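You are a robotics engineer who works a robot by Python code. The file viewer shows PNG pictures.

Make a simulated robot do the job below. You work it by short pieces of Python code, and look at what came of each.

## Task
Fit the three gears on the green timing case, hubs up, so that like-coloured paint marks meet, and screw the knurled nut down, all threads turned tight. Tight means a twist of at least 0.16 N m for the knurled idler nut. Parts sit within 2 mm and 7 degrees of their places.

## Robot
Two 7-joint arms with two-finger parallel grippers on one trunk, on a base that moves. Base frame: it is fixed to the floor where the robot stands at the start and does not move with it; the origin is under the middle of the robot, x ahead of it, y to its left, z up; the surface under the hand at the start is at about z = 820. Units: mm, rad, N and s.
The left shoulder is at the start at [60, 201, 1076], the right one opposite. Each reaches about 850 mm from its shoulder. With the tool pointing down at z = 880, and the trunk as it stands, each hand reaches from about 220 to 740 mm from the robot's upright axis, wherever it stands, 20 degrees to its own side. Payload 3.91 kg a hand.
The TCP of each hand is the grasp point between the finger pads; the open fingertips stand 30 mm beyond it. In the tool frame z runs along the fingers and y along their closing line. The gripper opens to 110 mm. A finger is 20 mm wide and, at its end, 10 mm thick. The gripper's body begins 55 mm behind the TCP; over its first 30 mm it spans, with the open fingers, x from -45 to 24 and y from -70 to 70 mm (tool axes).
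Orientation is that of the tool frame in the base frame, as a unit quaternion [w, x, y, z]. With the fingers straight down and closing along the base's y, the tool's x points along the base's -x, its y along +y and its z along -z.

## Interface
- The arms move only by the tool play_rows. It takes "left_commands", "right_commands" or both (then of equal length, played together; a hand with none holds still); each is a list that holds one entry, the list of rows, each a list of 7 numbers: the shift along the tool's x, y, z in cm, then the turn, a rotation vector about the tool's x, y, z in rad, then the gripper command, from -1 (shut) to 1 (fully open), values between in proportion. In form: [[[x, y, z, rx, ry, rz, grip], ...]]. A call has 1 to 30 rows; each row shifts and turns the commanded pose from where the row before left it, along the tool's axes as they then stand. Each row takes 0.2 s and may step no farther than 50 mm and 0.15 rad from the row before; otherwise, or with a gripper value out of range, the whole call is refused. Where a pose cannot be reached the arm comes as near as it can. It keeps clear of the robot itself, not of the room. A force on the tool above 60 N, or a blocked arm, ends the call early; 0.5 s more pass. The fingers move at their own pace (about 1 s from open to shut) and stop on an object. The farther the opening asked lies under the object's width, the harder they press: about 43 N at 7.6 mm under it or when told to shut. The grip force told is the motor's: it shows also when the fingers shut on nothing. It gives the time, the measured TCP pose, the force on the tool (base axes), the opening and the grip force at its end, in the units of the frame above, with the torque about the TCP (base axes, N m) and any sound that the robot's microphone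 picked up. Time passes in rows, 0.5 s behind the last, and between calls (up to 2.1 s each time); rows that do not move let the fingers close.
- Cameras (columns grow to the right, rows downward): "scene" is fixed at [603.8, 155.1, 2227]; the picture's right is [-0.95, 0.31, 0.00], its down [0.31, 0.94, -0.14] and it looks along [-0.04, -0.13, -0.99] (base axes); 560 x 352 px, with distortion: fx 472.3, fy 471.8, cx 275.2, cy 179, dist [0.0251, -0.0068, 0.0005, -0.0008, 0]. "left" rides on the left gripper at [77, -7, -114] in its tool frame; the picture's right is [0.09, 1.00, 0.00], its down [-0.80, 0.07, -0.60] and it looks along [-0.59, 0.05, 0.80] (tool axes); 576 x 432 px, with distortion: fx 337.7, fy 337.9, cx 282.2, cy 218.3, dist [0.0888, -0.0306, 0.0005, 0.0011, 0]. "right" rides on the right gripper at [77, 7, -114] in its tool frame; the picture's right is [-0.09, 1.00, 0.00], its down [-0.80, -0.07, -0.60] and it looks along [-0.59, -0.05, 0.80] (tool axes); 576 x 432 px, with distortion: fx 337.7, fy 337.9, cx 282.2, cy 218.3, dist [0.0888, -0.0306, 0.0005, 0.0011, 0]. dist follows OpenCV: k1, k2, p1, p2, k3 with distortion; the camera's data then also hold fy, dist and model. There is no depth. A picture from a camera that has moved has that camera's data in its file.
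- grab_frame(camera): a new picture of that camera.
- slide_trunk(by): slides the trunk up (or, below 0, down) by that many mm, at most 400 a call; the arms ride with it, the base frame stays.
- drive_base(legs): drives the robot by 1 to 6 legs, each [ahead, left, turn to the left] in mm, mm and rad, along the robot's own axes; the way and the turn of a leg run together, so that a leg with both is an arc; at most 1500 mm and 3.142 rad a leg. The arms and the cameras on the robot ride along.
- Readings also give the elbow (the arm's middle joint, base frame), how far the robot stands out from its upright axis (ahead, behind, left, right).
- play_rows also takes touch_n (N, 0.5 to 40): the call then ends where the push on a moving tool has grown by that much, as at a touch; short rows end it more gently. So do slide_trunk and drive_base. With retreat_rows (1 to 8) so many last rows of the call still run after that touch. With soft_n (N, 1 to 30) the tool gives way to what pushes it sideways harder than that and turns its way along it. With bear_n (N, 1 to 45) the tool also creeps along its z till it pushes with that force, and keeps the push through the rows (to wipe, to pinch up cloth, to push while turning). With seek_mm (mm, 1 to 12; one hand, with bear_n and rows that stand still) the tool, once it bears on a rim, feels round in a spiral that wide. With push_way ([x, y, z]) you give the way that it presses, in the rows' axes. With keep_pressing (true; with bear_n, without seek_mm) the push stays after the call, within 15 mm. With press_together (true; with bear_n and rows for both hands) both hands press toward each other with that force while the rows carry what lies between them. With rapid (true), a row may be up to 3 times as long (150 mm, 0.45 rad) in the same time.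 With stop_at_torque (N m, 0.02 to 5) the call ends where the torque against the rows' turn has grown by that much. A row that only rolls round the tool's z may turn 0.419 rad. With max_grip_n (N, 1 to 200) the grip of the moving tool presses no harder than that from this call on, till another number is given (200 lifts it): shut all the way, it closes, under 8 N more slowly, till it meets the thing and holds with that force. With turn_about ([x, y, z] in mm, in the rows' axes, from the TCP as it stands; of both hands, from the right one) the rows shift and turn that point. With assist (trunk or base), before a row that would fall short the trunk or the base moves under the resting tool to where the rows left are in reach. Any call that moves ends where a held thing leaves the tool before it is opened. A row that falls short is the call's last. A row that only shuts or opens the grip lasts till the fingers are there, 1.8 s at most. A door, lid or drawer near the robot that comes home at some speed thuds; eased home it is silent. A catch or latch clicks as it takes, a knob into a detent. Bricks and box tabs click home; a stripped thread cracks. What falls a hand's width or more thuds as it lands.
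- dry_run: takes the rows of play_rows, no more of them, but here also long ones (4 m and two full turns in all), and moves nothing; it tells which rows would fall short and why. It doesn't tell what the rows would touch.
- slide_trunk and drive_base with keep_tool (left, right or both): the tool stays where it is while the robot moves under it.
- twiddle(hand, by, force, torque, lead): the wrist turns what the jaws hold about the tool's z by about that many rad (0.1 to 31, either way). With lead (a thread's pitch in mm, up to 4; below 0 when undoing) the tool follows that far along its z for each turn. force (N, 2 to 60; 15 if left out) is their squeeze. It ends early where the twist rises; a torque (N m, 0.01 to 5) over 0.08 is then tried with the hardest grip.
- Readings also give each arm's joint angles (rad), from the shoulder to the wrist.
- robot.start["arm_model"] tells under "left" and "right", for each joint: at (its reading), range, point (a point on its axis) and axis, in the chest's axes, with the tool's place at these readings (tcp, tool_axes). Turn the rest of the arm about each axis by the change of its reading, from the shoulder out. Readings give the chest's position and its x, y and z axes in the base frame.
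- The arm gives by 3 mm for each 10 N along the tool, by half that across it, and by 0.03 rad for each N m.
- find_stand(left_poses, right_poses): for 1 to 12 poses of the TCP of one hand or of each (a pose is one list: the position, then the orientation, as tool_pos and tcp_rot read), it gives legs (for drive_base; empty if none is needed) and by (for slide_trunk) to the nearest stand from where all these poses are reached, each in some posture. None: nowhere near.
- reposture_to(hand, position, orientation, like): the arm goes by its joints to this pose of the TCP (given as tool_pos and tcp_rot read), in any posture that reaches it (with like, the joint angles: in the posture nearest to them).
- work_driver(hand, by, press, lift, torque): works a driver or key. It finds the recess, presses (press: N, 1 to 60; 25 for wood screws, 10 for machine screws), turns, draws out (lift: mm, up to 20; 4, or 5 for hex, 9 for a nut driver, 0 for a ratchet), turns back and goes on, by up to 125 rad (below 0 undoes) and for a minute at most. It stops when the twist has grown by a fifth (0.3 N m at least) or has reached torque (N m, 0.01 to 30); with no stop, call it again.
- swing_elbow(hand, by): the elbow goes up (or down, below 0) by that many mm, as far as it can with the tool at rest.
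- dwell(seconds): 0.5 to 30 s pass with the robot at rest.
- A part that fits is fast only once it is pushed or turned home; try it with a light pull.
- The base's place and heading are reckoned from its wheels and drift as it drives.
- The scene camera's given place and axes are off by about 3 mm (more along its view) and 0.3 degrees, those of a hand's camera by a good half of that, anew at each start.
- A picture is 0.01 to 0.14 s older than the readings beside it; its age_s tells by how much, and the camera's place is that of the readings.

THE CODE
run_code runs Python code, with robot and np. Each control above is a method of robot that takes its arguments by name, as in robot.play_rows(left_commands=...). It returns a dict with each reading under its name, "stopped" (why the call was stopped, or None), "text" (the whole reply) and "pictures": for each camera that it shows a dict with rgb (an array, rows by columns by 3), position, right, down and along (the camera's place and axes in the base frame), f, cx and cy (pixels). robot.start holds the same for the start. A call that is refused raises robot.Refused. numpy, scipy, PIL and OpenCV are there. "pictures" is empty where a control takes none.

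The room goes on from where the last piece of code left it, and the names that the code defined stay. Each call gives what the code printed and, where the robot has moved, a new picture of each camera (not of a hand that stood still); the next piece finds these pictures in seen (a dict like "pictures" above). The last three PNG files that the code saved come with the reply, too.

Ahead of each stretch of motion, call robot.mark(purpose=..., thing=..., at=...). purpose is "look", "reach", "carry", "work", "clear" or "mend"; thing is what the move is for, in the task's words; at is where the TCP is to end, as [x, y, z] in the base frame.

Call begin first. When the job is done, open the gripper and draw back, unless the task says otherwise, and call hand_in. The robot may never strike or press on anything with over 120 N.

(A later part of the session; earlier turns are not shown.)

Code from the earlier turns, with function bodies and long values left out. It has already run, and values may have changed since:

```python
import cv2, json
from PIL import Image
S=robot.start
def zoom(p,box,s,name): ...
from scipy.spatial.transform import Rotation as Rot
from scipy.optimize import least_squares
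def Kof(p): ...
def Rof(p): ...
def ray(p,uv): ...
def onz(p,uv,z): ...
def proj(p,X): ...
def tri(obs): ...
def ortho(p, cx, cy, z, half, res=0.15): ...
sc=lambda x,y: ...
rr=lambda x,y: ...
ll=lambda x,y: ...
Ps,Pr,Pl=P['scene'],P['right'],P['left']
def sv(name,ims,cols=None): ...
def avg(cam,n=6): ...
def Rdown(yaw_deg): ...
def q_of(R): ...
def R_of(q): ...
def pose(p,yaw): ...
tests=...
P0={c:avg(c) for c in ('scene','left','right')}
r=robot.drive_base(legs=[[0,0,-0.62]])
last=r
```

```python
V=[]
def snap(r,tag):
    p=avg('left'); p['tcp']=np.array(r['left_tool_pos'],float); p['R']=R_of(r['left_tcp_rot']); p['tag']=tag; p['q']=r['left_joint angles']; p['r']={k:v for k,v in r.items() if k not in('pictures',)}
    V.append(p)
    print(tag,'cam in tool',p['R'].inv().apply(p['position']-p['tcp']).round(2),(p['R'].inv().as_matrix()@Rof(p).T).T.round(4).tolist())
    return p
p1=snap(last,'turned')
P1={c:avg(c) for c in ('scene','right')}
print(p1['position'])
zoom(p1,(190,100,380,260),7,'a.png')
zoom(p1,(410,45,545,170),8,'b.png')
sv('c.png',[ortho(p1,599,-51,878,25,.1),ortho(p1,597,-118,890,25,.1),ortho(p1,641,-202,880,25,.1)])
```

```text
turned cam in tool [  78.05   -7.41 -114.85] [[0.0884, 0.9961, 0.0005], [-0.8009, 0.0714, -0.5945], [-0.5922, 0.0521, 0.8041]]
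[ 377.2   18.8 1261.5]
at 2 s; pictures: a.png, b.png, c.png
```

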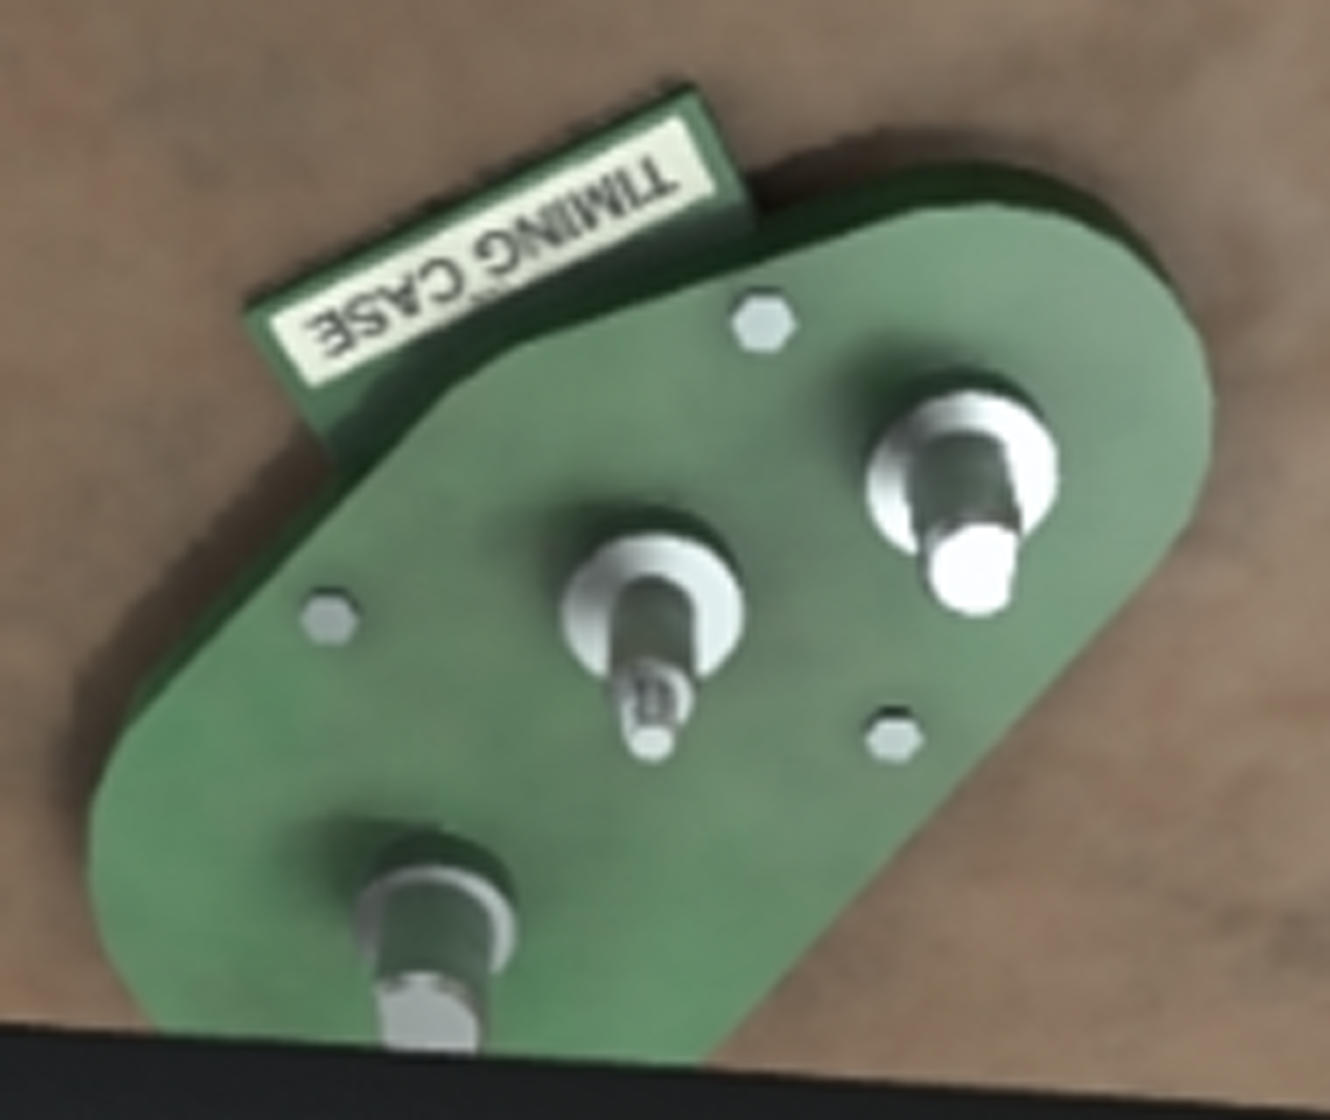

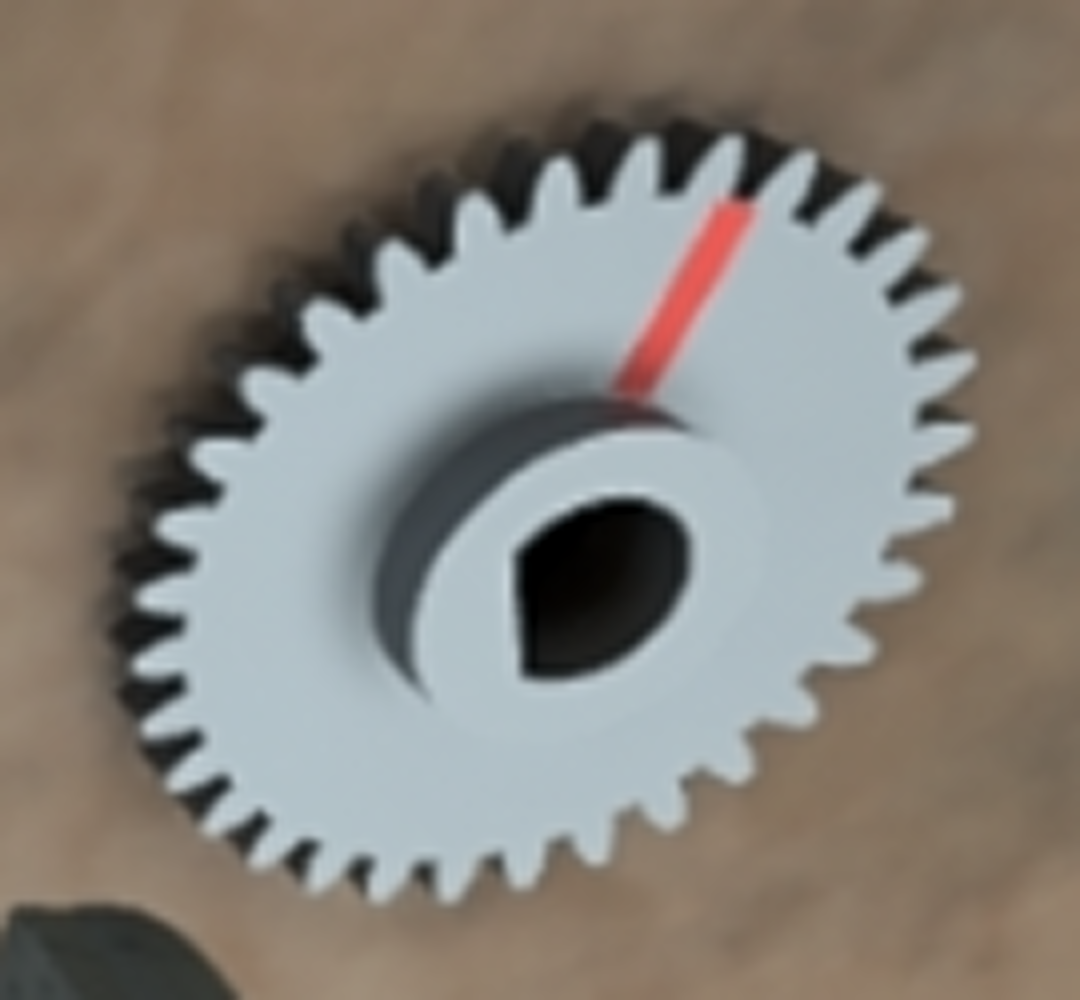

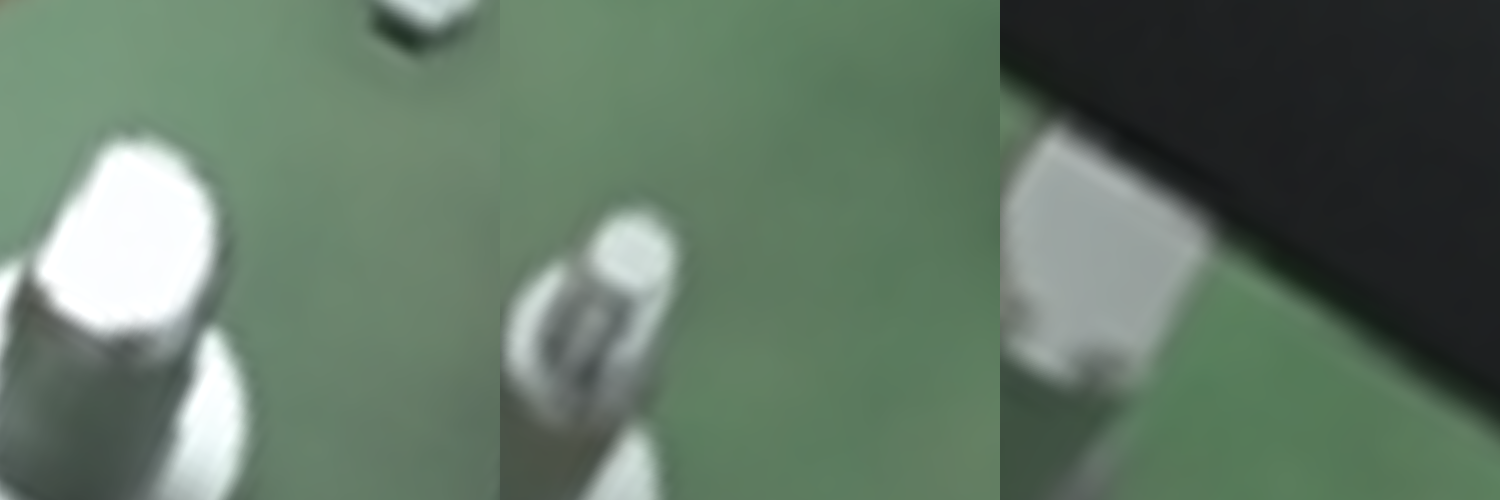

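```python
from scipy.ndimage import map_coordinates, gaussian_filter
def circ(c,z,r,a0=0,a1=360,n=60):
    a=np.radians(np.linspace(a0,a1,n,endpoint=(a1-a0)<360))
    N=np.c_[np.cos(a),np.sin(a),0*a]
    return np.array([c[0],c[1],z])+r*N,N
def seg(A,B,n=12,m=.12):
    A=np.array(A,float);B=np.array(B,float);t=np.linspace(m,1-m,n)[:,None]
    d=(B-A)/np.linalg.norm(B-A); return A+t*(B-A),np.tile([d[1],-d[0],0],(n,1))
def cat(*L): return np.vstack([l[0] for l in L]),np.vstack([l[1] for l in L])
def dshape(c,z,r,d,ang,n=40):
    h=np.degrees(np.arccos(np.clip(d/r,-1,1)))
    e=lambda a:np.array([c[0]+r*np.cos(np.radians(a)),c[1]+r*np.sin(np.radians(a)),z])
    return cat(circ(c,z,r,ang+h+6,ang+360-h-6,n),seg(e(ang-h),e(ang+h),n//2))
def gearcurve(c,z,N,ang,m=3.5,wp=2.2,wt=0.9,wr=2.6,da=0,df=0):
    rp=m*N/2; ra=rp+m+da; rf=rp-1.25*m+df
    pts=[];nr=[]
    for s in(1,-1):
        for (r0,w0,r1,w1) in((rf,wr,rp,wp),(rp,wp,ra,wt)):
            for t in(.4,.7):
                pts.append((r0+t*(r1-r0),s*(w0+t*(w1-w0)))); v=np.array([(w0-w1),s*(r1-r0)]); nr.append(v/np.linalg.norm(v))
    pts.append((ra,0));nr.append((1,0))
    h=np.pi/N; pts.append((rf*np.cos(h),rf*np.sin(h)));nr.append((np.cos(h),np.sin(h)))
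    pts=np.array(pts)@[1,1j];nr=np.array(nr)@[1,1j]
    e=np.exp(1j*(np.radians(ang)+2*np.pi*np.arange(N)/N))[:,None]
    a=(e*pts).ravel();b=(e*nr).ravel()
    return np.c_[a.real+c[0],a.imag+c[1],0*a.real+z],np.c_[b.real,b.imag,0*a.real]
def chan(p,w): return (p['rgbf'] if 'rgbf' in p else p['rgb'].astype(np.float32))@np.array(w,np.float32)
def imgn(p,X,N):
    T=np.c_[-N[:,1],N[:,0],0*N[:,0]]
    u=proj(p,X); t=proj(p,X+.05*T)-u; o=proj(p,X+.05*N)-u
    n=np.c_[t[:,1],-t[:,0]]; n/=np.linalg.norm(n,axis=1)[:,None]; n*=np.sign((n*o).sum(1))[:,None]
    return u,n
def findedge(I,u,n,srch,pol,thr):
    s=np.arange(-srch-.5,srch+.51,.125)
    q=u[:,None,:]+s[None,:,None]*n[:,None,:]
    v=map_coordinates(I,[q[...,1],q[...,0]],order=3,mode='nearest')
    g=(v[:,:-8]-v[:,8:]); s=s[4:-4]   # >0: inside brighter
    pol=np.broadcast_to(pol,(len(u),))[:,None]
    g=np.where(pol==0,np.abs(g),g*pol)
    k=g.argmax(1); gm=g.max(1)
    ok=(gm>thr)&(k>0)&(k<len(s)-1)&(u[:,0]>2)&(u[:,0]<I.shape[1]-3)&(u[:,1]>2)&(u[:,1]<I.shape[0]-3)
    w=np.clip(g-.6*gm[:,None],0,None)*(np.abs(s[None]-s[k][:,None])<1.3)
    sc_=(w*s).sum(1)/(w.sum(1)+1e-9)
    return u+sc_[:,None]*n,ok
def efit(p,fn,x0,w=(0,0,1),pol=1,thr=8,srch=(3,2,1.5,1.5),mask=None,quiet=False):
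    I=chan(p,w); x=np.array(x0,float)
    for s in srch:
        X,N=fn(x); u,n=imgn(p,X,N); e,ok=findedge(I,u,n,s,pol,thr)
        if mask is not None: ok&=mask(u)
        r=least_squares(lambda x:((proj(p,fn(x)[0])-e)*n).sum(1)[ok],x,loss='soft_l1',f_scale=.2); x=r.x
    if not quiet: print('fit',x.round(2),'n',ok.sum(),'/',len(ok),'mad',np.median(np.abs(r.fun)).round(2))
    efit.last=(e[ok],n[ok],ok)
    return x
def overlay(p,Xs,box=None,s=6,pad=15):
    u=proj(p,Xs)
    if box is None: box=(max(0,int(u[:,0].min())-pad),max(0,int(u[:,1].min())-pad),int(u[:,0].max())+pad,int(u[:,1].max())+pad)
    c=cv2.resize(p['rgb'][box[1]:box[3],box[0]:box[2]],None,fx=s,fy=s,interpolation=cv2.INTER_CUBIC)
    for a in (u-box[:2]+.5)*s-.5: cv2.circle(c,(int(round(a[0])),int(round(a[1]))),1,(255,0,255),-1)
    return c
p0=P0['left']
body=lambda u:u[:,1]<232+u[:,0]*.065
gb0=efit(p0,lambda x:gearcurve(x[:2],x[2],32,x[3]),[636,145,823,138+5.6],mask=body)
c=onz(p1,(410+555/8,45+520/8),823);print(c)
gb1=efit(p1,lambda x:gearcurve(x[:2],x[2],32,x[3]),[634,157,823,139+5.6],mask=body)
gs0=efit(p0,lambda x:gearcurve(x[:2],x[2],16,x[3]),[565,302,823,-135+11.25])
gi0=efit(p0,lambda x:gearcurve(x[:2],x[2],22,x[3]),[435,57,823,74])
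gi0r=efit(P0['right'],lambda x:gearcurve(x[:2],x[2],22,x[3]),[435,57,823,74])
gi1=efit(p1,lambda x:gearcurve(x[:2],x[2],22,x[3]),[434,66,823,75])
G=lambda x,N:gearcurve(x[:2],x[2],N,x[3])[0]
sv('a.png',[overlay(p0,G(gb0,32),s=4),overlay(p1,G(gb1,32),s=4),overlay(p0,G(gs0,16)),overlay(p0,G(gi0,22),s=4),overlay(P0['right'],G(gi0r,22),s=4),overlay(p1,G(gi1,22),s=4)],3)
```

```text
fit [629.35 146.77 833.01 143.75] n 275 / 320 mad 0.28
[632.96808386 160.44820125 823.        ]
fit [628.63 152.62 836.14 144.64] n 320 / 320 mad 0.36
fit [ 557.46  300.02  836.57 -125.89] n 156 / 160 mad 0.23
fit [431.84  61.55 833.21  73.28] n 220 / 220 mad 0.35
fit [433.82  53.61 838.48  73.2 ] n 170 / 220 mad 0.51
fit [432.64  64.25 836.49  74.2 ] n 97 / 220 mad 0.36
at 2 s; pictures: a.png
```

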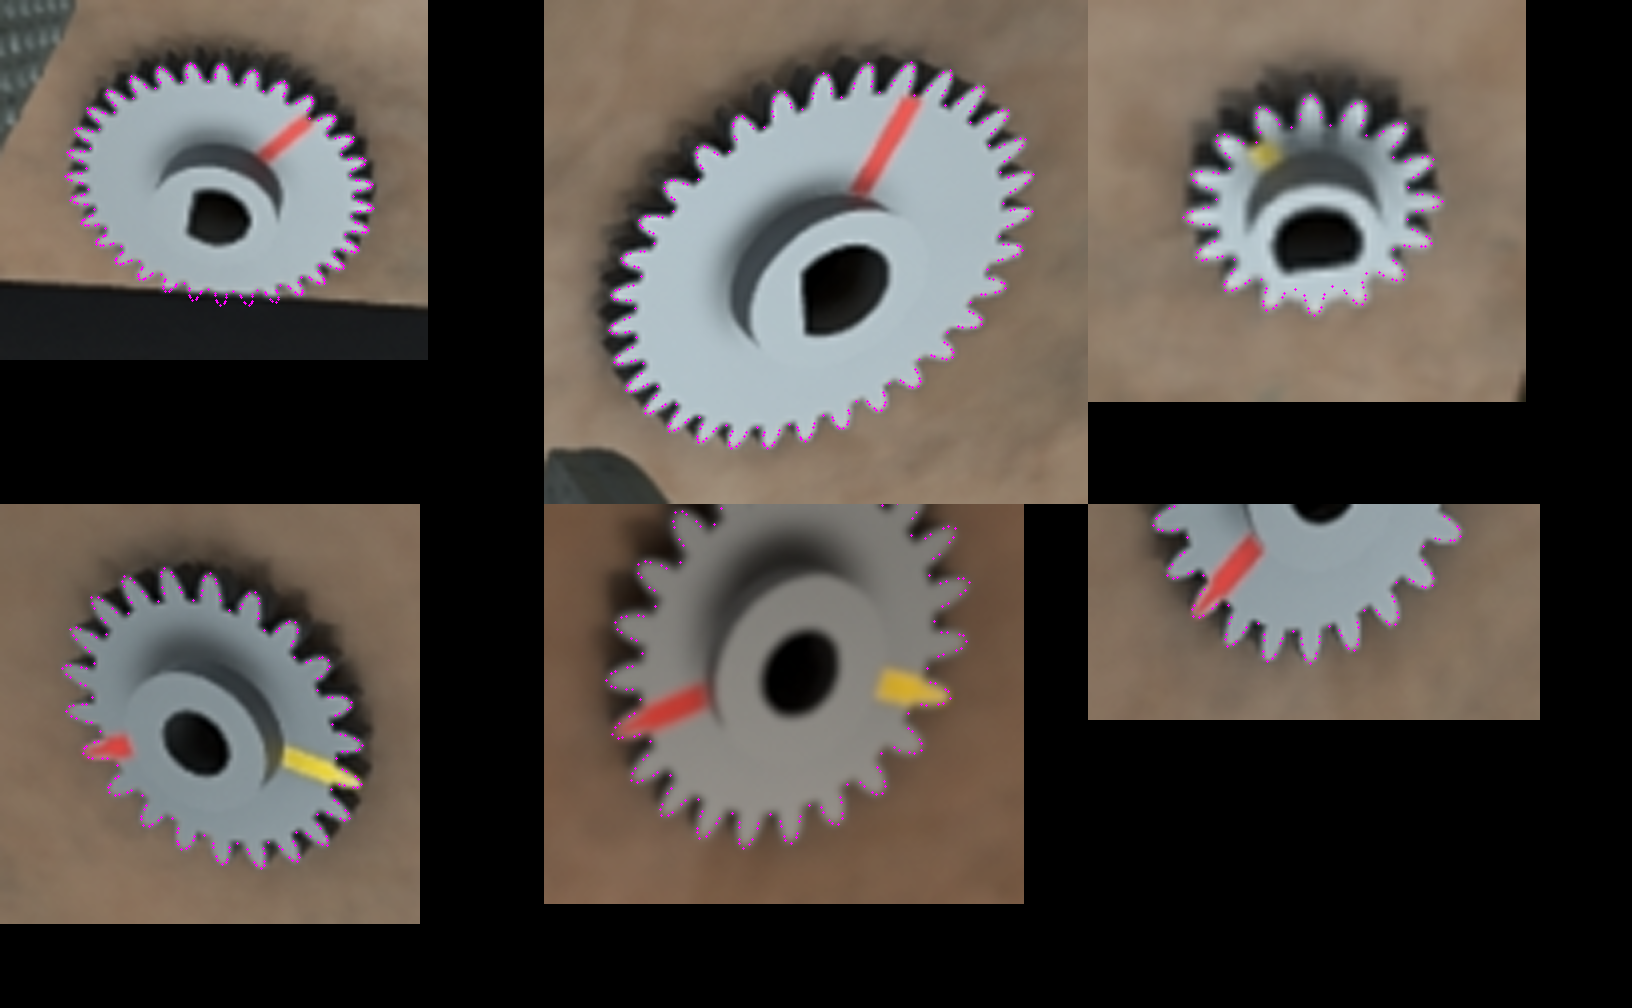

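```python
from scipy.spatial.transform import Slerp
cmd=dict(p=np.array([445.0,-19.5,1146.8]),R=R_of(last['left_tcp_rot']),g=1.0)
gcmd=lambda mm:float(np.clip(mm/55-1,-1,1))
def rows_from(ps,Rs,gs):
    p,R=cmd['p'],cmd['R'];rows=[]
    for p2,R2,g in zip(ps,Rs,gs):
        rows.append([float(a) for a in np.r_[R.inv().apply(p2-p)/10,(R.inv()*R2).as_rotvec(),g]]); p,R=p2,R2
    return rows
def plan(to,yaw=None,grip=None,via=(),vmax=40,R=None,n=None,gspan=(0,.8)):
    R1=R if R is not None else (cmd['R'] if yaw is None else Rdown(yaw))
    W=np.array([cmd['p'],*via,to],float)
    for i in range(4):   # round the corners
        if len(W)>2: W=np.vstack([W[:1],np.stack([.75*W[:-1]+.25*W[1:],.25*W[:-1]+.75*W[1:]],1).reshape(-1,3),W[-1:]])
    s=np.r_[0,np.cumsum(np.linalg.norm(np.diff(W,axis=0),axis=1))]
    ang=(cmd['R'].inv()*R1).magnitude()
    n=n or int(min(30,max(2,np.ceil(1.5*s[-1]/vmax),np.ceil(1.5*ang/.13))))
    t=np.arange(1,n+1)/n; e=3*t**2-2*t**3
    ps=np.stack([np.interp(e*s[-1],s,W[:,k]) for k in range(3)],1)
    Rs=Slerp([0,1],Rot.concatenate([cmd['R'],R1]))(np.clip(e,0,1))
    g1=cmd['g'] if grip is None else grip
    gs=np.where(t>gspan[0],g1,cmd['g'])
    return rows_from(ps,Rs,gs),ps,R1,g1
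def brief(r):
    e=(R_of(r['left_tcp_rot'])*Rdown(0).inv()).as_euler('zyx',degrees=True)
    print('t',r['clock'],'stop',r['stopped'],'| pos',r['left_tool_pos'],'cmd',cmd['p'].round(1),'yaw/tilt',e.round(2),'| F',r['left_ft_force'],'M',r['left_moment'],'gap',r['left_finger_gap'],r['left_finger_force'],'| q',r['left_joint angles'],'chest',r['chest position'])
    for k in r:
        if k not in S and k!='pictures': print('   ',k,r[k])
LOG=[]
def go(to,yaw=None,grip=None,via=(),vmax=40,R=None,n=None,gspan=(0,.8),pre=[],post=[],dry=False,**kw):
    global last
    rows,ps,R1,g1=plan(to,yaw,grip,via,vmax,R,n,gspan)
    rows=pre+rows+post
    if dry: print(ps.round()); print(robot.dry_run(left_commands=[rows])['text']); return
    r=robot.play_rows(left_commands=[rows],**kw); last=r
    cmd.update(p=np.array(to,float),R=R1,g=rows[-1][6]); brief(r); LOG.append((dict(cmd),{k:v for k,v in r.items() if k!='pictures'})); return r
AM=S['arm_model']['left']
def fk(q):
    T=np.eye(4)
    for a,pt,q0,qi in zip(AM['axis'],AM['point'],AM['at'],q):
        a=np.array(a)/np.linalg.norm(a);Rm=Rot.from_rotvec(a*(qi-q0)).as_matrix();M=np.eye(4);M[:3,:3]=Rm;M[:3,3]=pt-Rm@pt;T=T@M
    return T[:3,:3]@AM['tcp']+T[:3,3],T[:3,:3]@np.array(AM['tool_axes']).T
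rows=plan([561,312,915],-42,gcmd(60))[0]
d=robot.dry_run(left_commands=[rows]);print(d['text'])
```

```text
every row is in reach
at 2 s; pictures: scene
```

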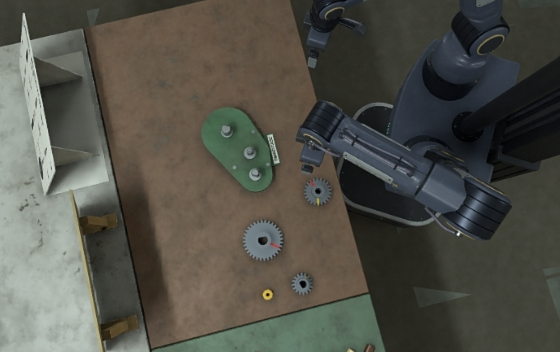

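```python
robot.mark(purpose='reach',thing='small gear',at=[561,312,905])
go([561,312,905],-42,gcmd(60),gspan=(.3,1))
p2=snap(last,'above small')
zoom(p2,(150,20,450,250),5,'a.png')
```

```text
t 6.5 stop None | pos [559.2, 312.8, 905.0] cmd [561. 312. 905.] yaw/tilt [-4.194e+01  1.100e-01  4.000e-02] | F [0.6, -1.1, 0.7] M [-0.03, 0.02, -0.03] gap 59.6 0.2 | q [0.707, 0.419, -0.377, 1.679, -0.038, 0.768, -1.134] chest [1.7, 0.2, 1075.7]
    left joints allow a turn about the tool's z of [2.094, -4.887]
above small cam in tool [  77.31   -7.65 -113.65] [[0.0874, 0.9962, 0.0014], [-0.8001, 0.0711, -0.5956], [-0.5934, 0.0509, 0.8033]]
at 6 s; pictures: scene, left, a.png
```

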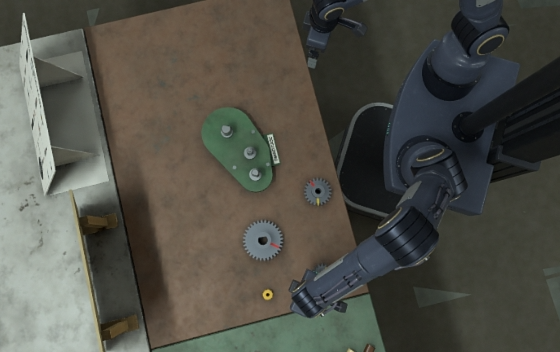

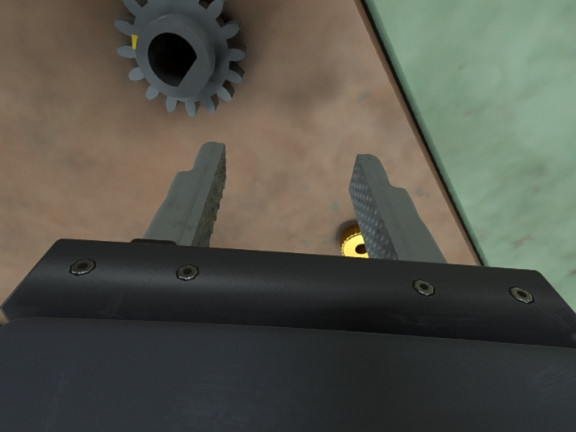

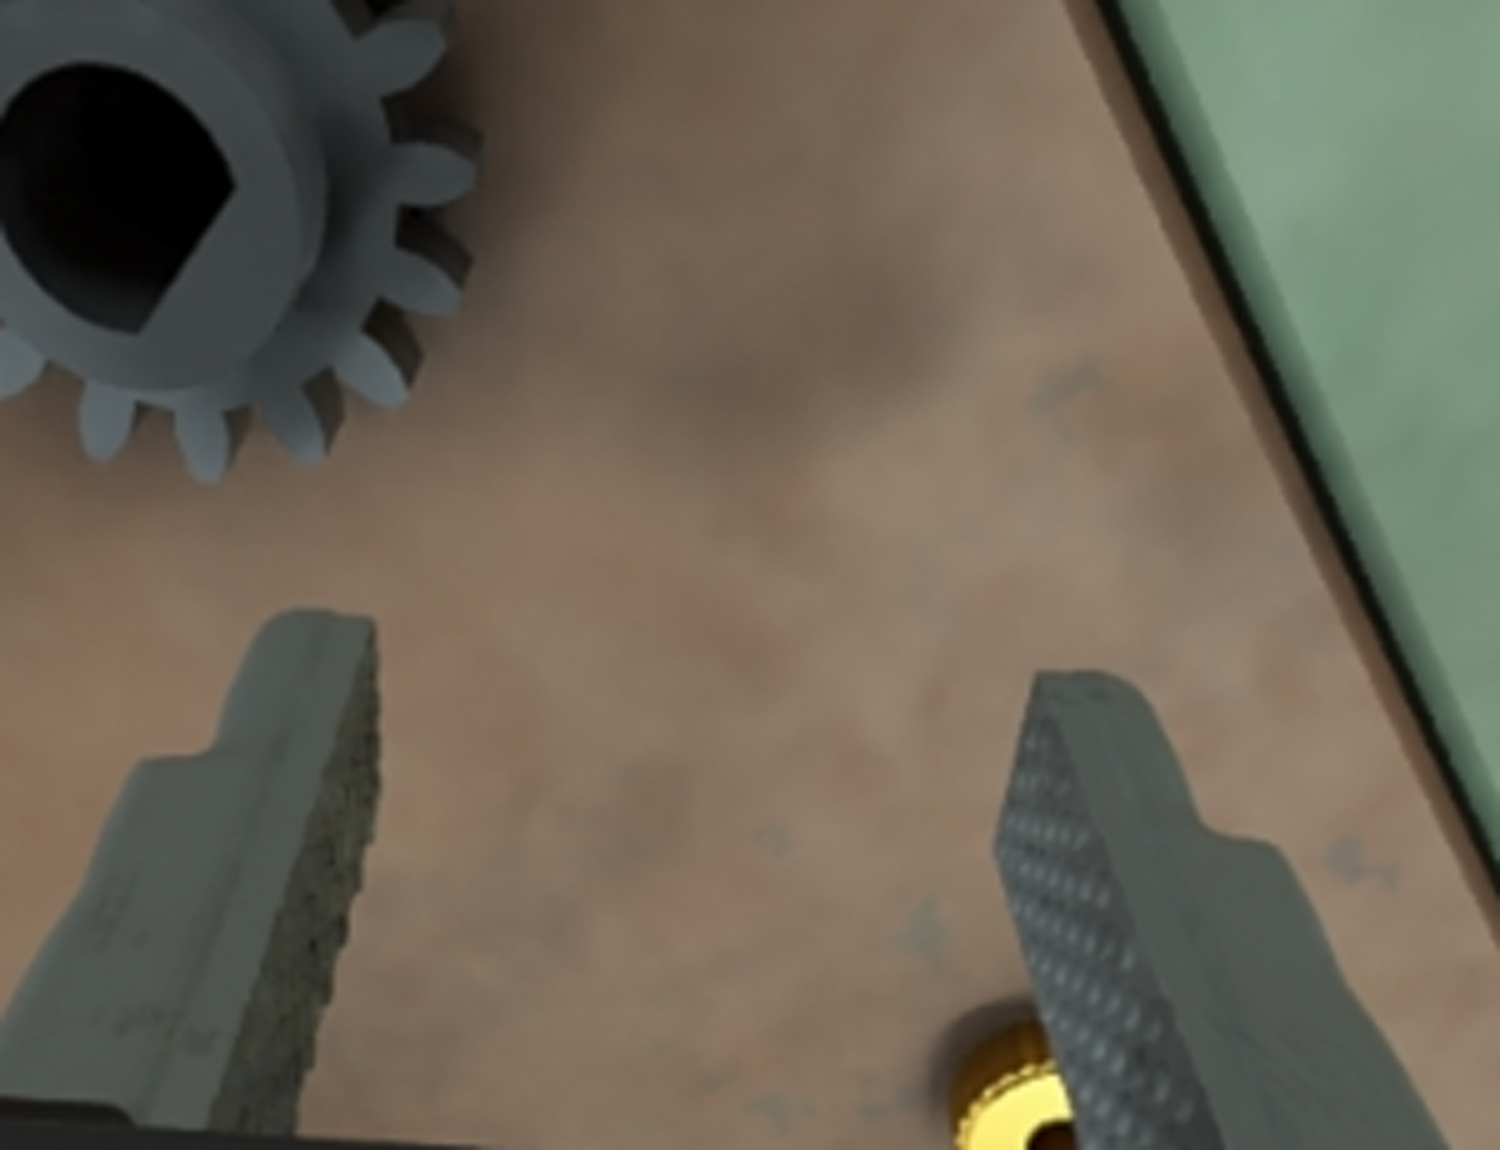

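```python
print(last['text'])
print('gear',onz(p2,(173,58),839),'nut',onz(p2,(363,249),825))
s2=avg('scene')
zoom(p2,(100,0,260,130),8,'a.png')
sv('b.png',[cv2.resize(x['rgb'][90:330,180:380],None,fx=4,fy=4,interpolation=cv2.INTER_CUBIC) for x in (P1['scene'],s2)])
c=onz(p2,(173,58),839)
sv('c.png',[ortho(p2,c[0],c[1],823,40,.1),ortho(p2,c[0],c[1],839,40,.1)])
```

```text
clock: 6.5
left_tool_pos: [559.2, 312.8, 905.0]
left_tcp_rot: [-0.001, 0.358, 0.934, 0.0]
left_ft_force: [0.6, -1.1, 0.7]
left_moment: [-0.03, 0.02, -0.03]
left_finger_gap: 59.6
left_finger_force: 0.2
left_joint angles: [0.707, 0.419, -0.377, 1.679, -0.038, 0.768, -1.134]
left_elbow: [359.9, 228.8, 1336.3]
right_tool_pos: [340.9, -285.1, 1094.4]
right_tcp_rot: [-0.001, 0.298, 0.955, 0.0]
right_ft_force: [-0.2, -0.2, 0.6]
right_moment: [0.03, 0.01, -0.01]
right_finger_gap: 110.1
right_finger_force: 0.1
right_joint angles: [-0.597, 0.511, -0.087, 1.524, -0.271, 1.295, 0.616]
right_elbow: [33.9, -292.0, 1385.3]
left joints allow a turn about the tool's z of: [2.094, -4.887]
trunk travel left (down, up): [-520.0, 70.0]
robot x, y, heading: [-4.3, 0.1, -0.606]
stands out: [496.0, 287.0, 634.0, 296.0]
chest position: [1.7, 0.2, 1075.7]
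chest axes: [[0.8217, -0.5699, -0.0015], [0.5699, 0.8217, -0.0012], [0.0019, 0.0001, 1.0]]
gear [494.39364289 294.15918971 839.        ] nut [670.89308432 304.08021546 825.        ]
at 6 s; pictures: a.png, b.png, c.png
```

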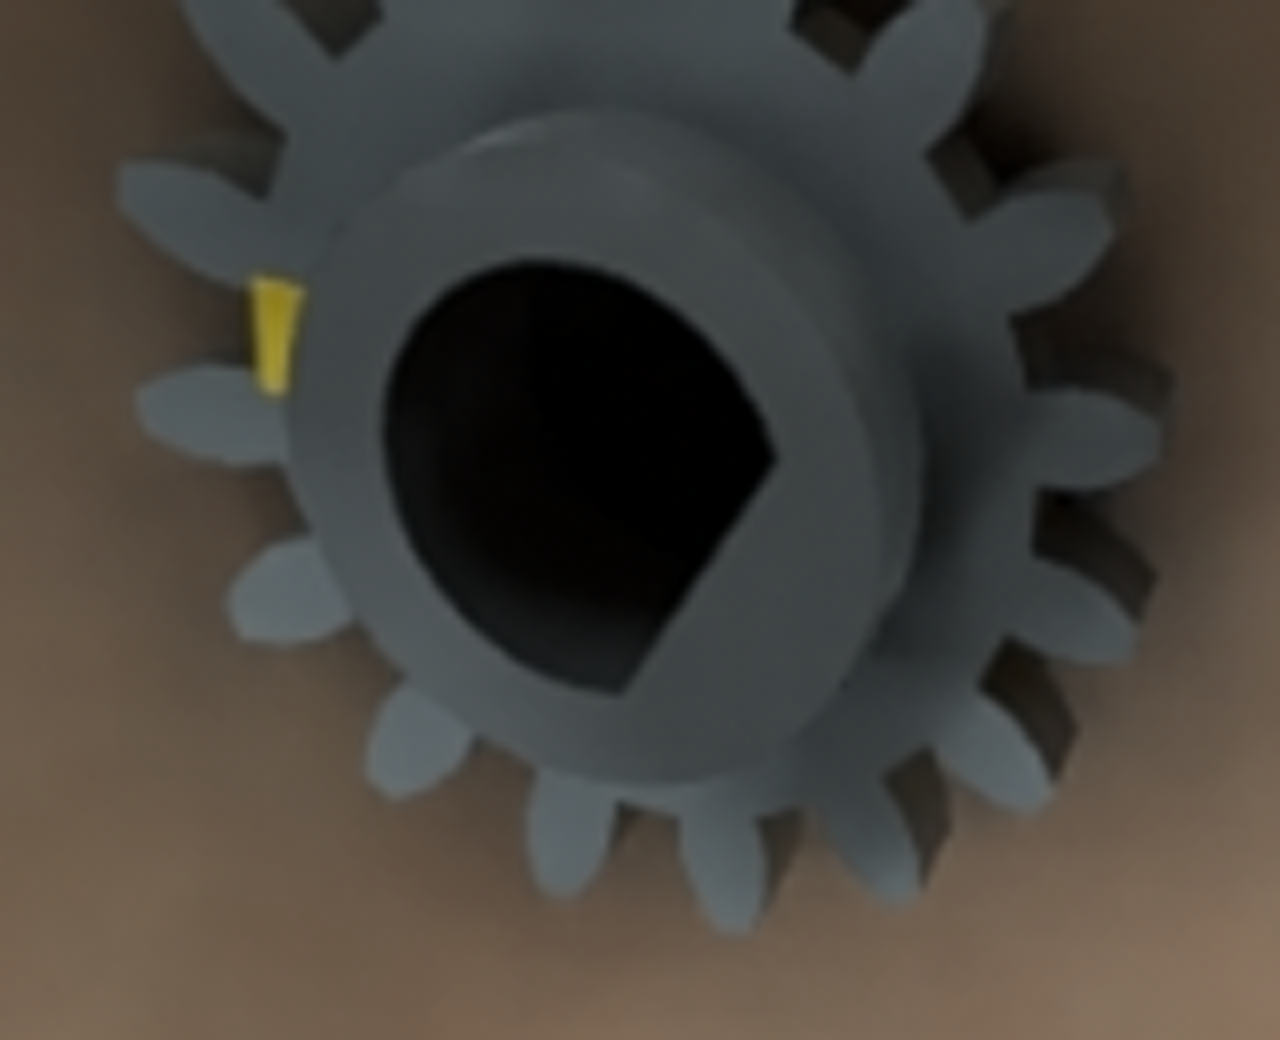

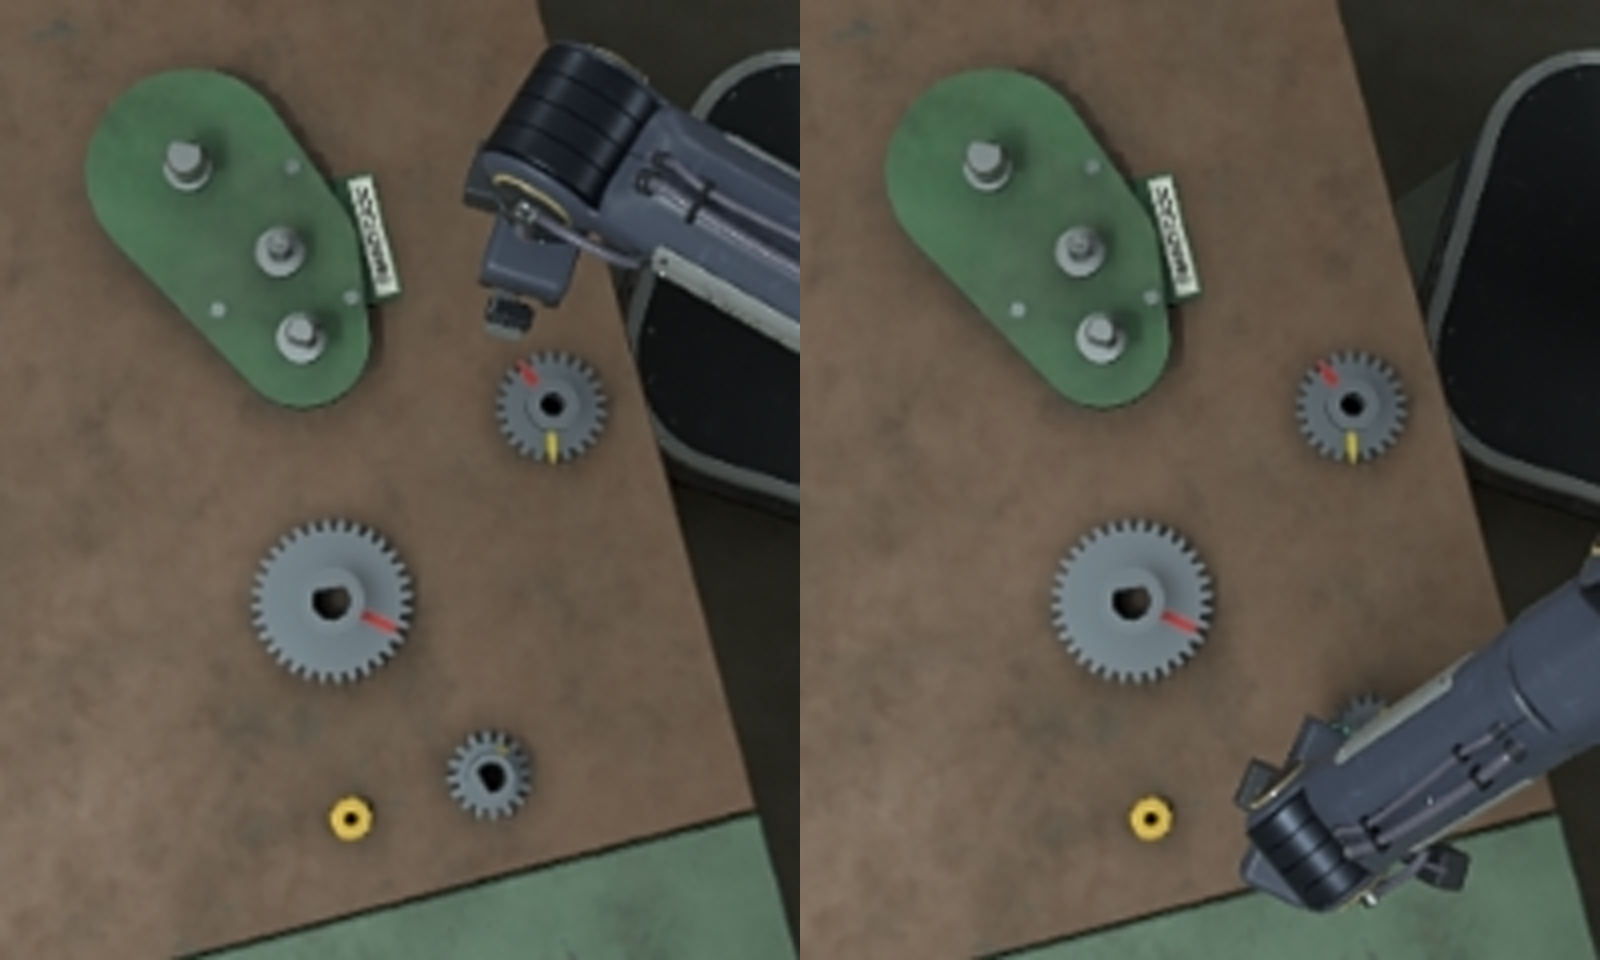

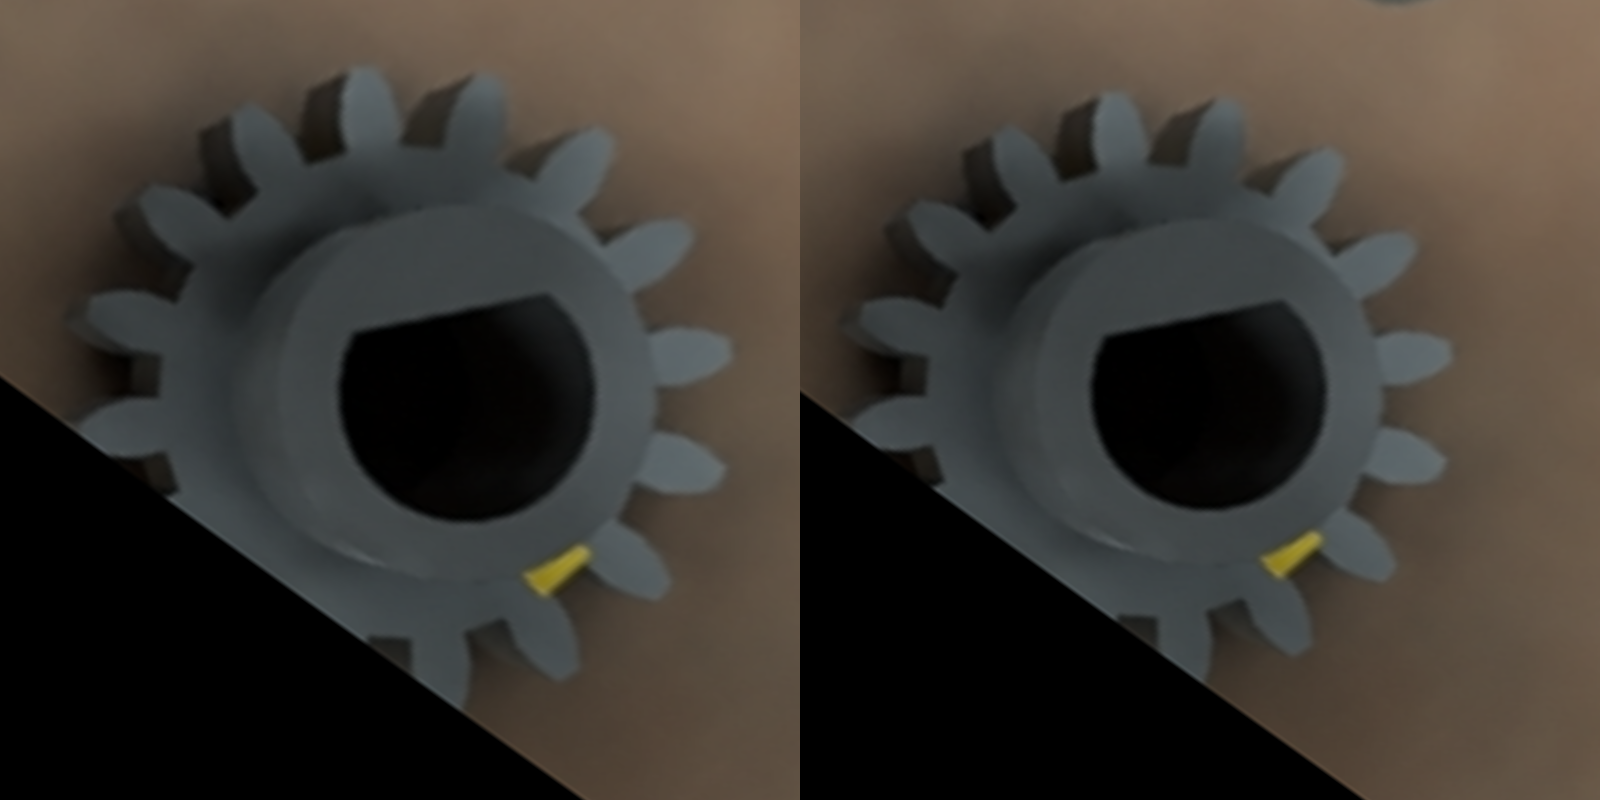

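```python
robot.mark(purpose='reach',thing='small gear',at=[494.5,294,880])
go([494.5,294,880],-42,via=[[510,298,893]],vmax=25)
p3=snap(last,'above small 2')
zoom(p3,(150,20,450,250),5,'a.png')
```

```text
t 7.8 stop None | pos [494.2, 292.7, 881.3] cmd [494.5 294.  880. ] yaw/tilt [-41.94   0.    -0.  ] | F [0.0, 0.2, 0.5] M [-0.03, 0.0, 0.01] gap 59.6 0.0 | q [0.702, 0.346, -0.396, 1.948, -0.072, 0.565, -1.129] chest [1.6, 0.2, 1075.7]
    left joints allow a turn about the tool's z of [2.793, -5.061]
above small 2 cam in tool [  76.94   -7.43 -113.4 ] [[0.0889, 0.996, 0.0001], [-0.8005, 0.0715, -0.5951], [-0.5927, 0.0529, 0.8037]]
at 8 s; pictures: scene, left, a.png
```

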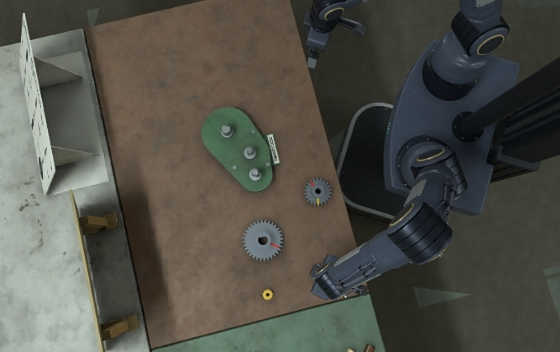

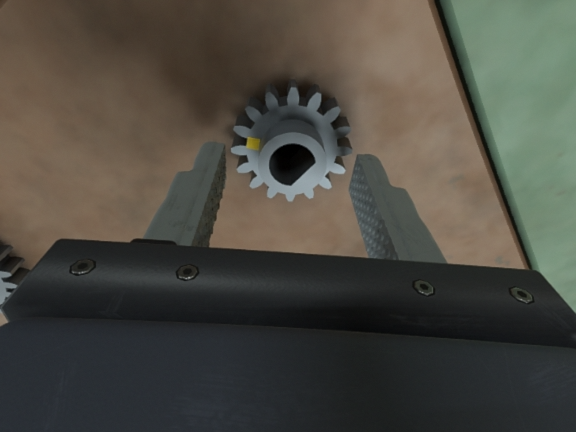

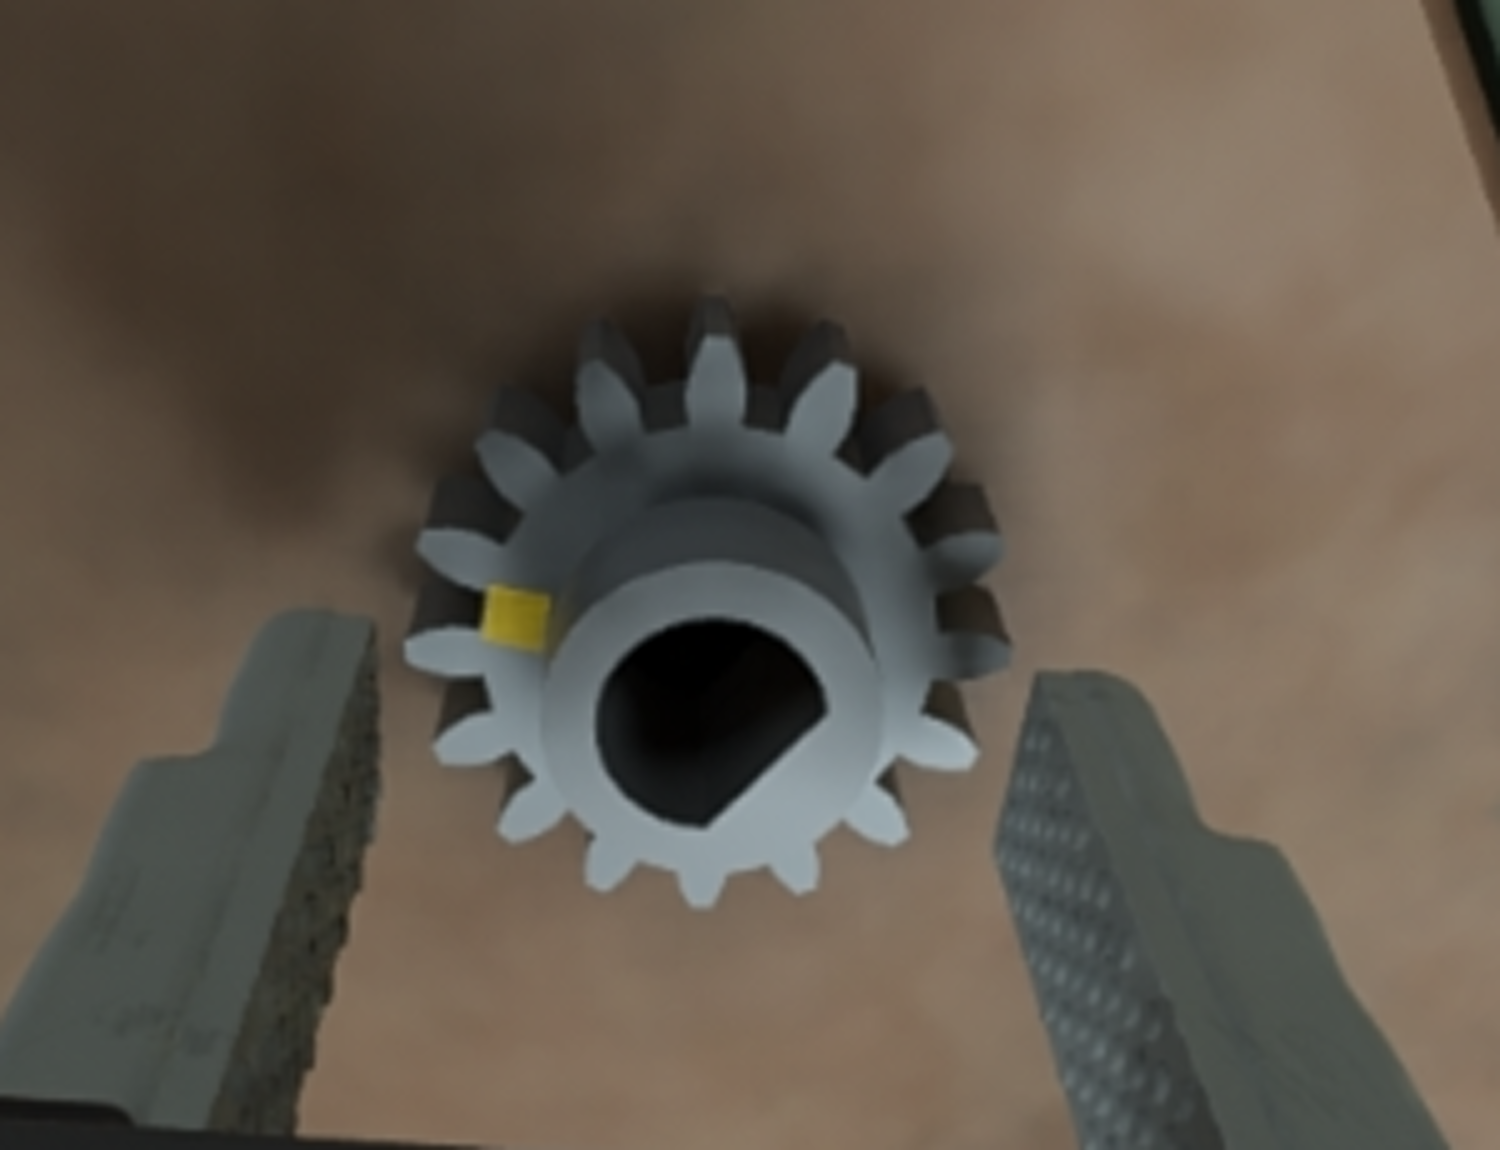

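```python
np.set_printoptions(suppress=True,linewidth=200)
def fkw(r,ch=None):
    t,Rm=fk(r['left_joint angles']); A=np.array(r['chest axes']).T
    return A@t+(np.array(r['chest position']) if ch is None else ch),A@Rm
for p in V:
    t,Rm=fkw(p['r']); print(p['tag'],'read',p['tcp'],'fk',t.round(1),'fromcam',(p['position']-p['R'].apply([77,-7,-114])).round(1),(Rot.from_matrix(Rm)*Rdown(0).inv()).as_euler('zyx',degrees=True).round(2))
z3=lambda x,y:(150+(x+.5)/5-.5,20+(y+.5)/5-.5)
z2=lambda x,y:(100+(x+.5)/8-.5,0+(y+.5)/8-.5)
print('D corner',tri([(p2,z2(778,459)),(p3,z3(829,713))]),tri([(p2,z2(622,695)),(p3,z3(708,828))]))
print('tips',tri([(p2,z2(138,407)),(p3,z3(405,648))]),tri([(p2,z2(738,935)),(p3,z3(807,892))]),tri([(p2,z2(1162,438)),(p3,z3(1002,547))]))
# fingers in the tool frame
Rc=np.mean([(p['R'].inv().as_matrix()@Rof(p).T).T for p in V],0)
def toolcam(p,off=(77,-7,-114)):
    q=dict(p); q.update(position=np.array(off,float),right=Rc[0],down=Rc[1],along=Rc[2]); return q
t3=toolcam(p3); t1=toolcam(p1)
print(onz(t3,[z3(374,619),z3(1036,673),z3(996,852),z3(381,790)],30))
sv('a.png',[cv2.resize(p1['rgb'][125:200,135:190],None,fx=10,fy=10,interpolation=cv2.INTER_CUBIC),cv2.resize(p1['rgb'][145:220,390:445],None,fx=10,fy=10,interpolation=cv2.INTER_CUBIC)])
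sv('b.png',[ortho(p3,494.5,294,823,40,.1),ortho(p3,494.5,294,839,40,.1)])
```

```text
turned read [ 445.3  -19.6 1146.5] fk [ 443.2  -19.3 1147.2] fromcam [ 444.2  -19.3 1147.3] [-34.8    0.04   0.08]
above small read [559.2 312.8 905. ] fk [557.7 312.7 905.5] fromcam [558.5 312.5 904.7] [-41.99   0.03  -0.06]
above small 2 read [494.2 292.7 881.3] fk [492.7 293.5 880.8] fromcam [494.  292.3 880.7] [-42.06  -0.08   0.02]
D corner (array([500.6, 307. , 850.2]), array([-0.26,  0.3 ,  0.27, -0.31])) (array([504. , 290.3, 850.1]), array([-0.14,  0.16,  0.15, -0.17]))
tips (array([476.2, 272.5, 833.6]), array([-0.26,  0.3 ,  0.27, -0.32])) (array([517.4, 289.8, 850.7]), array([ 5.03, -5.85, -5.19,  6.09])) (array([516.1, 320.9, 808.4]), array([ 4.78, -5.28, -4.84,  5.52]))
[[ 10.53836979 -27.53496222  30.        ]
 [ 10.54490887  33.38244815  30.        ]
 [ -8.82864765  33.75838114  30.        ]
 [ -7.14921383 -27.15551355  30.        ]]
at 8 s; pictures: a.png, b.png
```

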